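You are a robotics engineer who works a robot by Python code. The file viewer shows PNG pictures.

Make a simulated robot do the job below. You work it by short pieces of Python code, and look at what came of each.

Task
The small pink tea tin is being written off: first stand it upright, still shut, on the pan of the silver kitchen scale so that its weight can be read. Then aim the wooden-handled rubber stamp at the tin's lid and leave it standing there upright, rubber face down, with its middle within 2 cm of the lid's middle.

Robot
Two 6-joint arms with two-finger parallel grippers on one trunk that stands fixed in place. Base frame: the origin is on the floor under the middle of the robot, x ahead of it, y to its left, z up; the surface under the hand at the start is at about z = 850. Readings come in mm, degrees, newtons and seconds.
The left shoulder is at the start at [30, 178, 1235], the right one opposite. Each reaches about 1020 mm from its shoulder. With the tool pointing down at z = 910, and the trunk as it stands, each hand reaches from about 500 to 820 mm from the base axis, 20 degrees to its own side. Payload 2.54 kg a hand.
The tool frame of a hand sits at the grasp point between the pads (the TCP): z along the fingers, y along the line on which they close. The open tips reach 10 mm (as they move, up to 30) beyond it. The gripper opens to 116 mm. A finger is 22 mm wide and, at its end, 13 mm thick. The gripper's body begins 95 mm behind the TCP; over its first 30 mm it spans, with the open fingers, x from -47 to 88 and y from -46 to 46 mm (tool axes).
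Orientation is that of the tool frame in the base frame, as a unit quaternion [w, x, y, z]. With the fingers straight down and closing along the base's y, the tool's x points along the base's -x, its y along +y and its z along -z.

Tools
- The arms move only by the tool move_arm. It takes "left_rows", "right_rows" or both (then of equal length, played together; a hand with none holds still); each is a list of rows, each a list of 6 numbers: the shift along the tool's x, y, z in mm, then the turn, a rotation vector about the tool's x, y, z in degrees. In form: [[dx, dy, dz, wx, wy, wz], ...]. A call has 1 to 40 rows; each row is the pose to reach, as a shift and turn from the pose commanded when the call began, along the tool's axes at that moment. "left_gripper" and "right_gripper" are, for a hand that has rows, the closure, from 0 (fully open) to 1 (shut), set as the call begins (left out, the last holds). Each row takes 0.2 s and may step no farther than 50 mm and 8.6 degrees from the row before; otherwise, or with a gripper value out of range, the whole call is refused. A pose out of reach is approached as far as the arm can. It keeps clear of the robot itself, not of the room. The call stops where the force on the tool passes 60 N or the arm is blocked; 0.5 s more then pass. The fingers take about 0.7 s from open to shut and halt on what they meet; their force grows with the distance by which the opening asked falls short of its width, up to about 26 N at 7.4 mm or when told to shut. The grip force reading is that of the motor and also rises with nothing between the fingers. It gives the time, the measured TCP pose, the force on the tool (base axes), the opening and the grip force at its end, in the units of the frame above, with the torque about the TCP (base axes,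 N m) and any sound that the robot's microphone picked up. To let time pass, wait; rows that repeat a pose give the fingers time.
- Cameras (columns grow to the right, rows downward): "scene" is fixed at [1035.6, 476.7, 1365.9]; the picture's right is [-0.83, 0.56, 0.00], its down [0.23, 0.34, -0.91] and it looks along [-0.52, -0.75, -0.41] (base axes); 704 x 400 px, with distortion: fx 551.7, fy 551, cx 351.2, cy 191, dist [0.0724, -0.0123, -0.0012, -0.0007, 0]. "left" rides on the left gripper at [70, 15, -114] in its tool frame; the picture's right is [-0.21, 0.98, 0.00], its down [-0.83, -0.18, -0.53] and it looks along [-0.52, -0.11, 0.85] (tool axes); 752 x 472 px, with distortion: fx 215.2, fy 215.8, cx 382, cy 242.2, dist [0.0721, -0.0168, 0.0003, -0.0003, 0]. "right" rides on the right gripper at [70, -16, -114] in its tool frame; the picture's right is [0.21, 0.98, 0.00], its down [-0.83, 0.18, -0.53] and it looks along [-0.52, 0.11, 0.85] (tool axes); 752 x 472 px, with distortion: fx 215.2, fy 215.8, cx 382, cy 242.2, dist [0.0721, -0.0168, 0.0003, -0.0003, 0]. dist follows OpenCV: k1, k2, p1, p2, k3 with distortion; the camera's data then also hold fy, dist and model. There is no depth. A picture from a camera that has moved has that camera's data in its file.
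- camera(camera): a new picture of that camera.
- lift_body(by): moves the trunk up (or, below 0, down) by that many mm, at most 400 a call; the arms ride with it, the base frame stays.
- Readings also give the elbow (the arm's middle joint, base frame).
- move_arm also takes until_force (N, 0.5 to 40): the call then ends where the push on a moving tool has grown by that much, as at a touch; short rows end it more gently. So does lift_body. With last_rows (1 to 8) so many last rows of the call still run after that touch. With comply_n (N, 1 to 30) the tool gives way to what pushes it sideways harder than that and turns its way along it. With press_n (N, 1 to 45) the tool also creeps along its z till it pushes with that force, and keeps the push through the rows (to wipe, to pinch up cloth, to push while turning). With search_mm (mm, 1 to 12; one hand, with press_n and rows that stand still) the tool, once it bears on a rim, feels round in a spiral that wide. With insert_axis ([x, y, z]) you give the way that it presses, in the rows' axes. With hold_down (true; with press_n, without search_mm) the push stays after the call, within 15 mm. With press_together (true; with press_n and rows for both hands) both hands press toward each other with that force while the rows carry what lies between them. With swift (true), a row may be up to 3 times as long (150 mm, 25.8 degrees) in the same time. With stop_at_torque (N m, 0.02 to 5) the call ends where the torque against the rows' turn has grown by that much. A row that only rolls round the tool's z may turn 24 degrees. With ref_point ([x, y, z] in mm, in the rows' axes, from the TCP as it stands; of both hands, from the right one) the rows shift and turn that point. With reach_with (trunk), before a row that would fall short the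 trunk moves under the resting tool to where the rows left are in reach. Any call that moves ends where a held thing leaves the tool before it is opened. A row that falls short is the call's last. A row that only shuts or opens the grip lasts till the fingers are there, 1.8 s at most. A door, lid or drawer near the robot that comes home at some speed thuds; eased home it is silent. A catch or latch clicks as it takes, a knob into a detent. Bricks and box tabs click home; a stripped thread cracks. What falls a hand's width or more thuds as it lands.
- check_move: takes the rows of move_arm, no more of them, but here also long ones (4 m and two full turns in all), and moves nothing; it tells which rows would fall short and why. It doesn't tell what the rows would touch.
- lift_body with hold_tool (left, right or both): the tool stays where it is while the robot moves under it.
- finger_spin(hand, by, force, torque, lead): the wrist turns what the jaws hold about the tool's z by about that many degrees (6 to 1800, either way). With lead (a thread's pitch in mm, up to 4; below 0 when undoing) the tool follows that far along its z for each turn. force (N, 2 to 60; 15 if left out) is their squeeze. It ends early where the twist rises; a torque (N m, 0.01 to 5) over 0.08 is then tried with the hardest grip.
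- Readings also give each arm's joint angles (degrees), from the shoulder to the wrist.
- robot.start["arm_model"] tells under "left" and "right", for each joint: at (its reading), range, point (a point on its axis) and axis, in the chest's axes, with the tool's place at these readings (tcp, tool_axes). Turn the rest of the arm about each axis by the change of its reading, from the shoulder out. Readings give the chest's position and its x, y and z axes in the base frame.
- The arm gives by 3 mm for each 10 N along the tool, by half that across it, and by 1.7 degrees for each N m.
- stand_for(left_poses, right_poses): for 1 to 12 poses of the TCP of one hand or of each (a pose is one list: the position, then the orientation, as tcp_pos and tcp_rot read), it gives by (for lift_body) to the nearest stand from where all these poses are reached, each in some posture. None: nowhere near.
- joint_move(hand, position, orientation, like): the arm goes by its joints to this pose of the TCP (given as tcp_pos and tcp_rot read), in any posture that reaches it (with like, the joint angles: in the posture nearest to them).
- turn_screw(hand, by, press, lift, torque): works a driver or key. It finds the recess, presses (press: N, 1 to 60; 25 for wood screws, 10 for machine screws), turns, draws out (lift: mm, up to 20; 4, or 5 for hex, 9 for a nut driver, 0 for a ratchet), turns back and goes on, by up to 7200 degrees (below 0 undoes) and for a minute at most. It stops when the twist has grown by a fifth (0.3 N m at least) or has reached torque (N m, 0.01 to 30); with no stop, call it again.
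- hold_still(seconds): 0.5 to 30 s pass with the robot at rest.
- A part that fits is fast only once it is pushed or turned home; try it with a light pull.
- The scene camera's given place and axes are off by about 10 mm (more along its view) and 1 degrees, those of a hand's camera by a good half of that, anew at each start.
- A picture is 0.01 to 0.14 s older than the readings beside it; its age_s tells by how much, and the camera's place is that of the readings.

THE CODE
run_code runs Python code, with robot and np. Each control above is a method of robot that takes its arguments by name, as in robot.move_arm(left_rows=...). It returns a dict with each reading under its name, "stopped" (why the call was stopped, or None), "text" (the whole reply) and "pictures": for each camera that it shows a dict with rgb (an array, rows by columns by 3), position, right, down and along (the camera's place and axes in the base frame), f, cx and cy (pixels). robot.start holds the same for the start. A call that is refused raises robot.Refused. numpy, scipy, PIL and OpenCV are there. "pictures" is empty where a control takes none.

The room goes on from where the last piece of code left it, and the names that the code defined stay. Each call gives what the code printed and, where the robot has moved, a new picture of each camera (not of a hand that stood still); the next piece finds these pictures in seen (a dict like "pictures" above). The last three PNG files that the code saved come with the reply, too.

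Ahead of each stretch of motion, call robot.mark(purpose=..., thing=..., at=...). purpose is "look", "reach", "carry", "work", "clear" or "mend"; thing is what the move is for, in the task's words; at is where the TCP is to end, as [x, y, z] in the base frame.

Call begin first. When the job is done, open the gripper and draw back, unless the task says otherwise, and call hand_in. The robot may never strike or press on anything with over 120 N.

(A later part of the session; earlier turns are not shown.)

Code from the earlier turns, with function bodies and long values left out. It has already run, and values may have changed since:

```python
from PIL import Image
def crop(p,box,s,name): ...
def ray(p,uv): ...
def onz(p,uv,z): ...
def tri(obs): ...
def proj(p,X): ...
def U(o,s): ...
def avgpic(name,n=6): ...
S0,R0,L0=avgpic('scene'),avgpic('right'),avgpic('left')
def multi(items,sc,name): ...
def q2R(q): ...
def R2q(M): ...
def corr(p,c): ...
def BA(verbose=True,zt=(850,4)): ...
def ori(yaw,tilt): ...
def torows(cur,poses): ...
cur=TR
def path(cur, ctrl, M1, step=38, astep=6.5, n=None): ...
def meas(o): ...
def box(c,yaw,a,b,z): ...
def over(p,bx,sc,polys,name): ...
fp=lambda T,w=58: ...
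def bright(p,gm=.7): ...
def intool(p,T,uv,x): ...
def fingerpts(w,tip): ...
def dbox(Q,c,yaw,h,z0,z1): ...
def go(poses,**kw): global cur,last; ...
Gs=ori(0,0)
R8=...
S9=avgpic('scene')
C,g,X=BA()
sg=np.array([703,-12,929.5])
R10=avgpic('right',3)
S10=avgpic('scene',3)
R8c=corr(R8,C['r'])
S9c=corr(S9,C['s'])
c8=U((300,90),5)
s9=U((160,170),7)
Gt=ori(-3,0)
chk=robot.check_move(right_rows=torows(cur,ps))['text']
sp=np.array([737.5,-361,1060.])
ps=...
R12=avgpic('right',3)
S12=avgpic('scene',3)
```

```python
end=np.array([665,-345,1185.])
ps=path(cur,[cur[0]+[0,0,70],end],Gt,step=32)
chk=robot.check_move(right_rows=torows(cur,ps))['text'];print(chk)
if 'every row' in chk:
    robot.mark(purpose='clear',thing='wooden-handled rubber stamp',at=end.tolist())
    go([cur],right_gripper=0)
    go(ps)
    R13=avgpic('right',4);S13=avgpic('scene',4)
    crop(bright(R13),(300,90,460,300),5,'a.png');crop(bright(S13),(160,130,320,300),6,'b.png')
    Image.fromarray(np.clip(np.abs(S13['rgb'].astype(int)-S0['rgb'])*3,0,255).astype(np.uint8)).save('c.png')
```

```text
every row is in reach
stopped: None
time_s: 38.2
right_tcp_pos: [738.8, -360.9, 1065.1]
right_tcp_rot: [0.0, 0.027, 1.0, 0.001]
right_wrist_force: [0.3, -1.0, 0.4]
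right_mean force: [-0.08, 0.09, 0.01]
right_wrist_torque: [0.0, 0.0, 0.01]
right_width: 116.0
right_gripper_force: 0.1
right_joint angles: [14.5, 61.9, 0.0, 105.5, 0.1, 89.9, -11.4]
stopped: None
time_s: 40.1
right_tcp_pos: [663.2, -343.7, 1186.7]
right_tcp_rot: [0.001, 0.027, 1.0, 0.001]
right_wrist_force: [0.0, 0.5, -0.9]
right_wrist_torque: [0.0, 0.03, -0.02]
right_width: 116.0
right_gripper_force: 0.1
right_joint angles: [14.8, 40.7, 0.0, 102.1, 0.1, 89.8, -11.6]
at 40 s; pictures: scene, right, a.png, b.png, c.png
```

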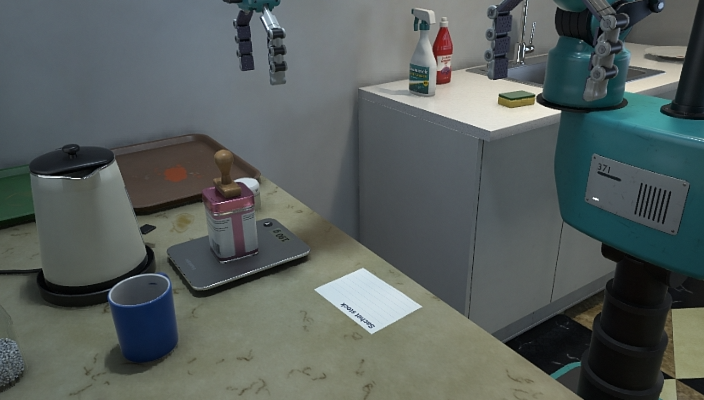

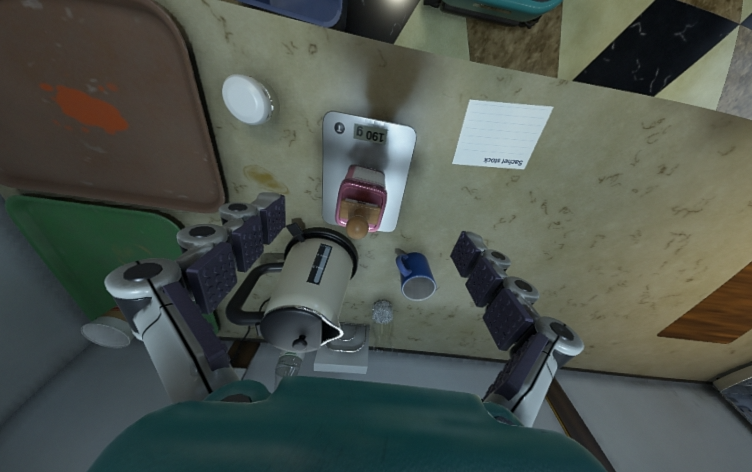

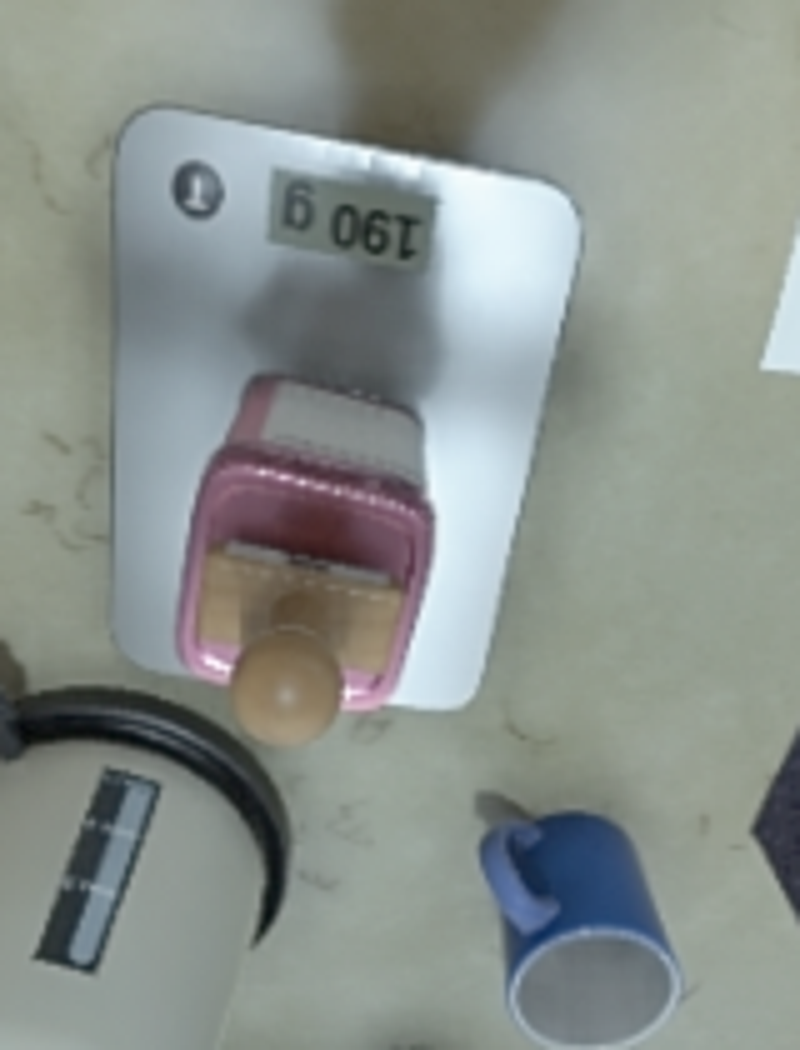

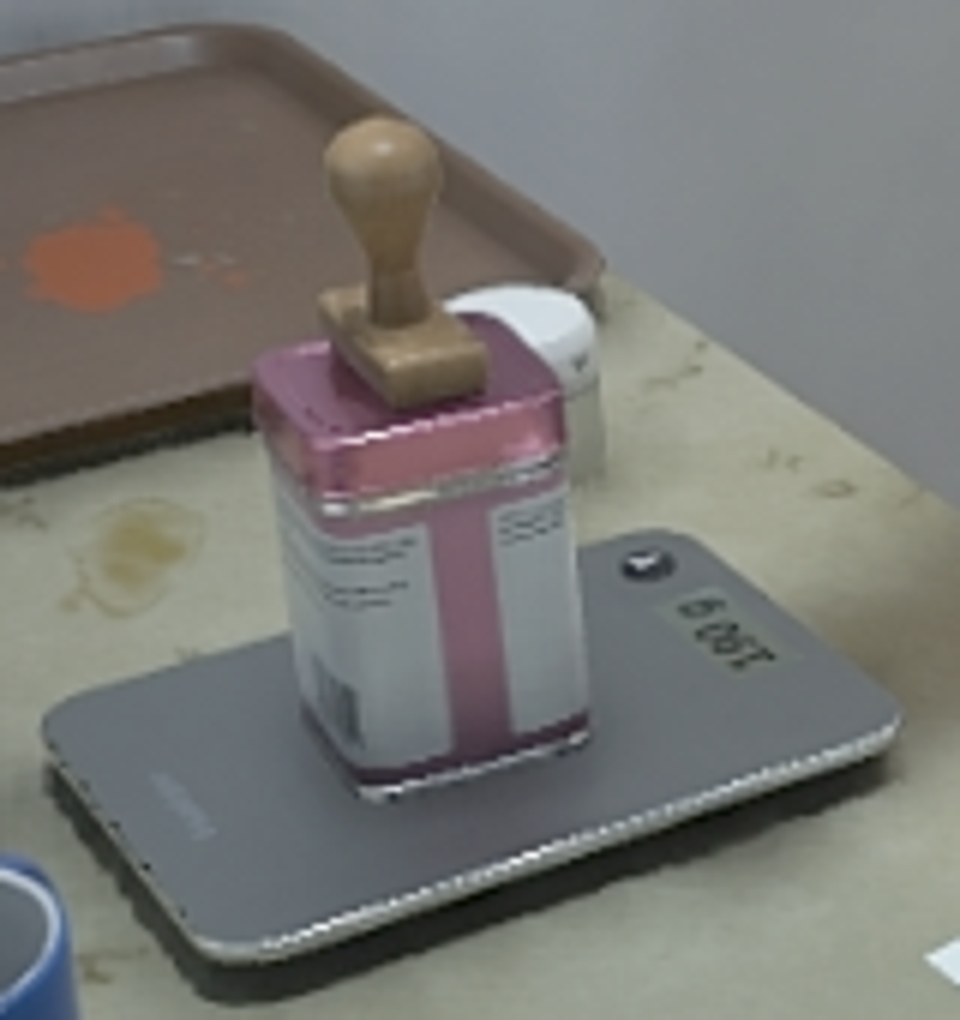

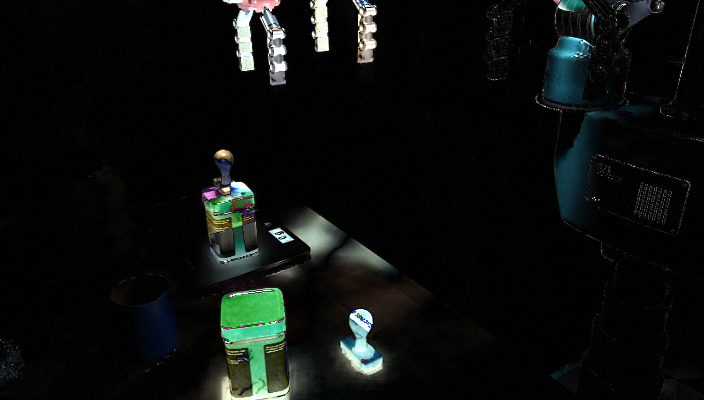

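```python
a=U((300,90),5);b=U((160,130),6);Rf=corr(R13,C['r']);Sf=corr(S13,C['s'])
k=tri([(Rf,a(287,688)),(Sf,b(383,170))]);m=tri([(Rf,a(303,588)),(Sf,s9(474,163))])
print(k,m,np.linalg.norm(k[0][:2]-m[0][:2]))
```

```text
(array([ 737.8, -361.4, 1046.9]), [0.2, 0.2]) (array([ 737.8, -362.1,  981.7]), [0.6, 0.6]) 0.7000000000000455
at 40 s; pictures: none, as the robot has not moved
```

Request:
hand_in()

```text
Handed in.
```

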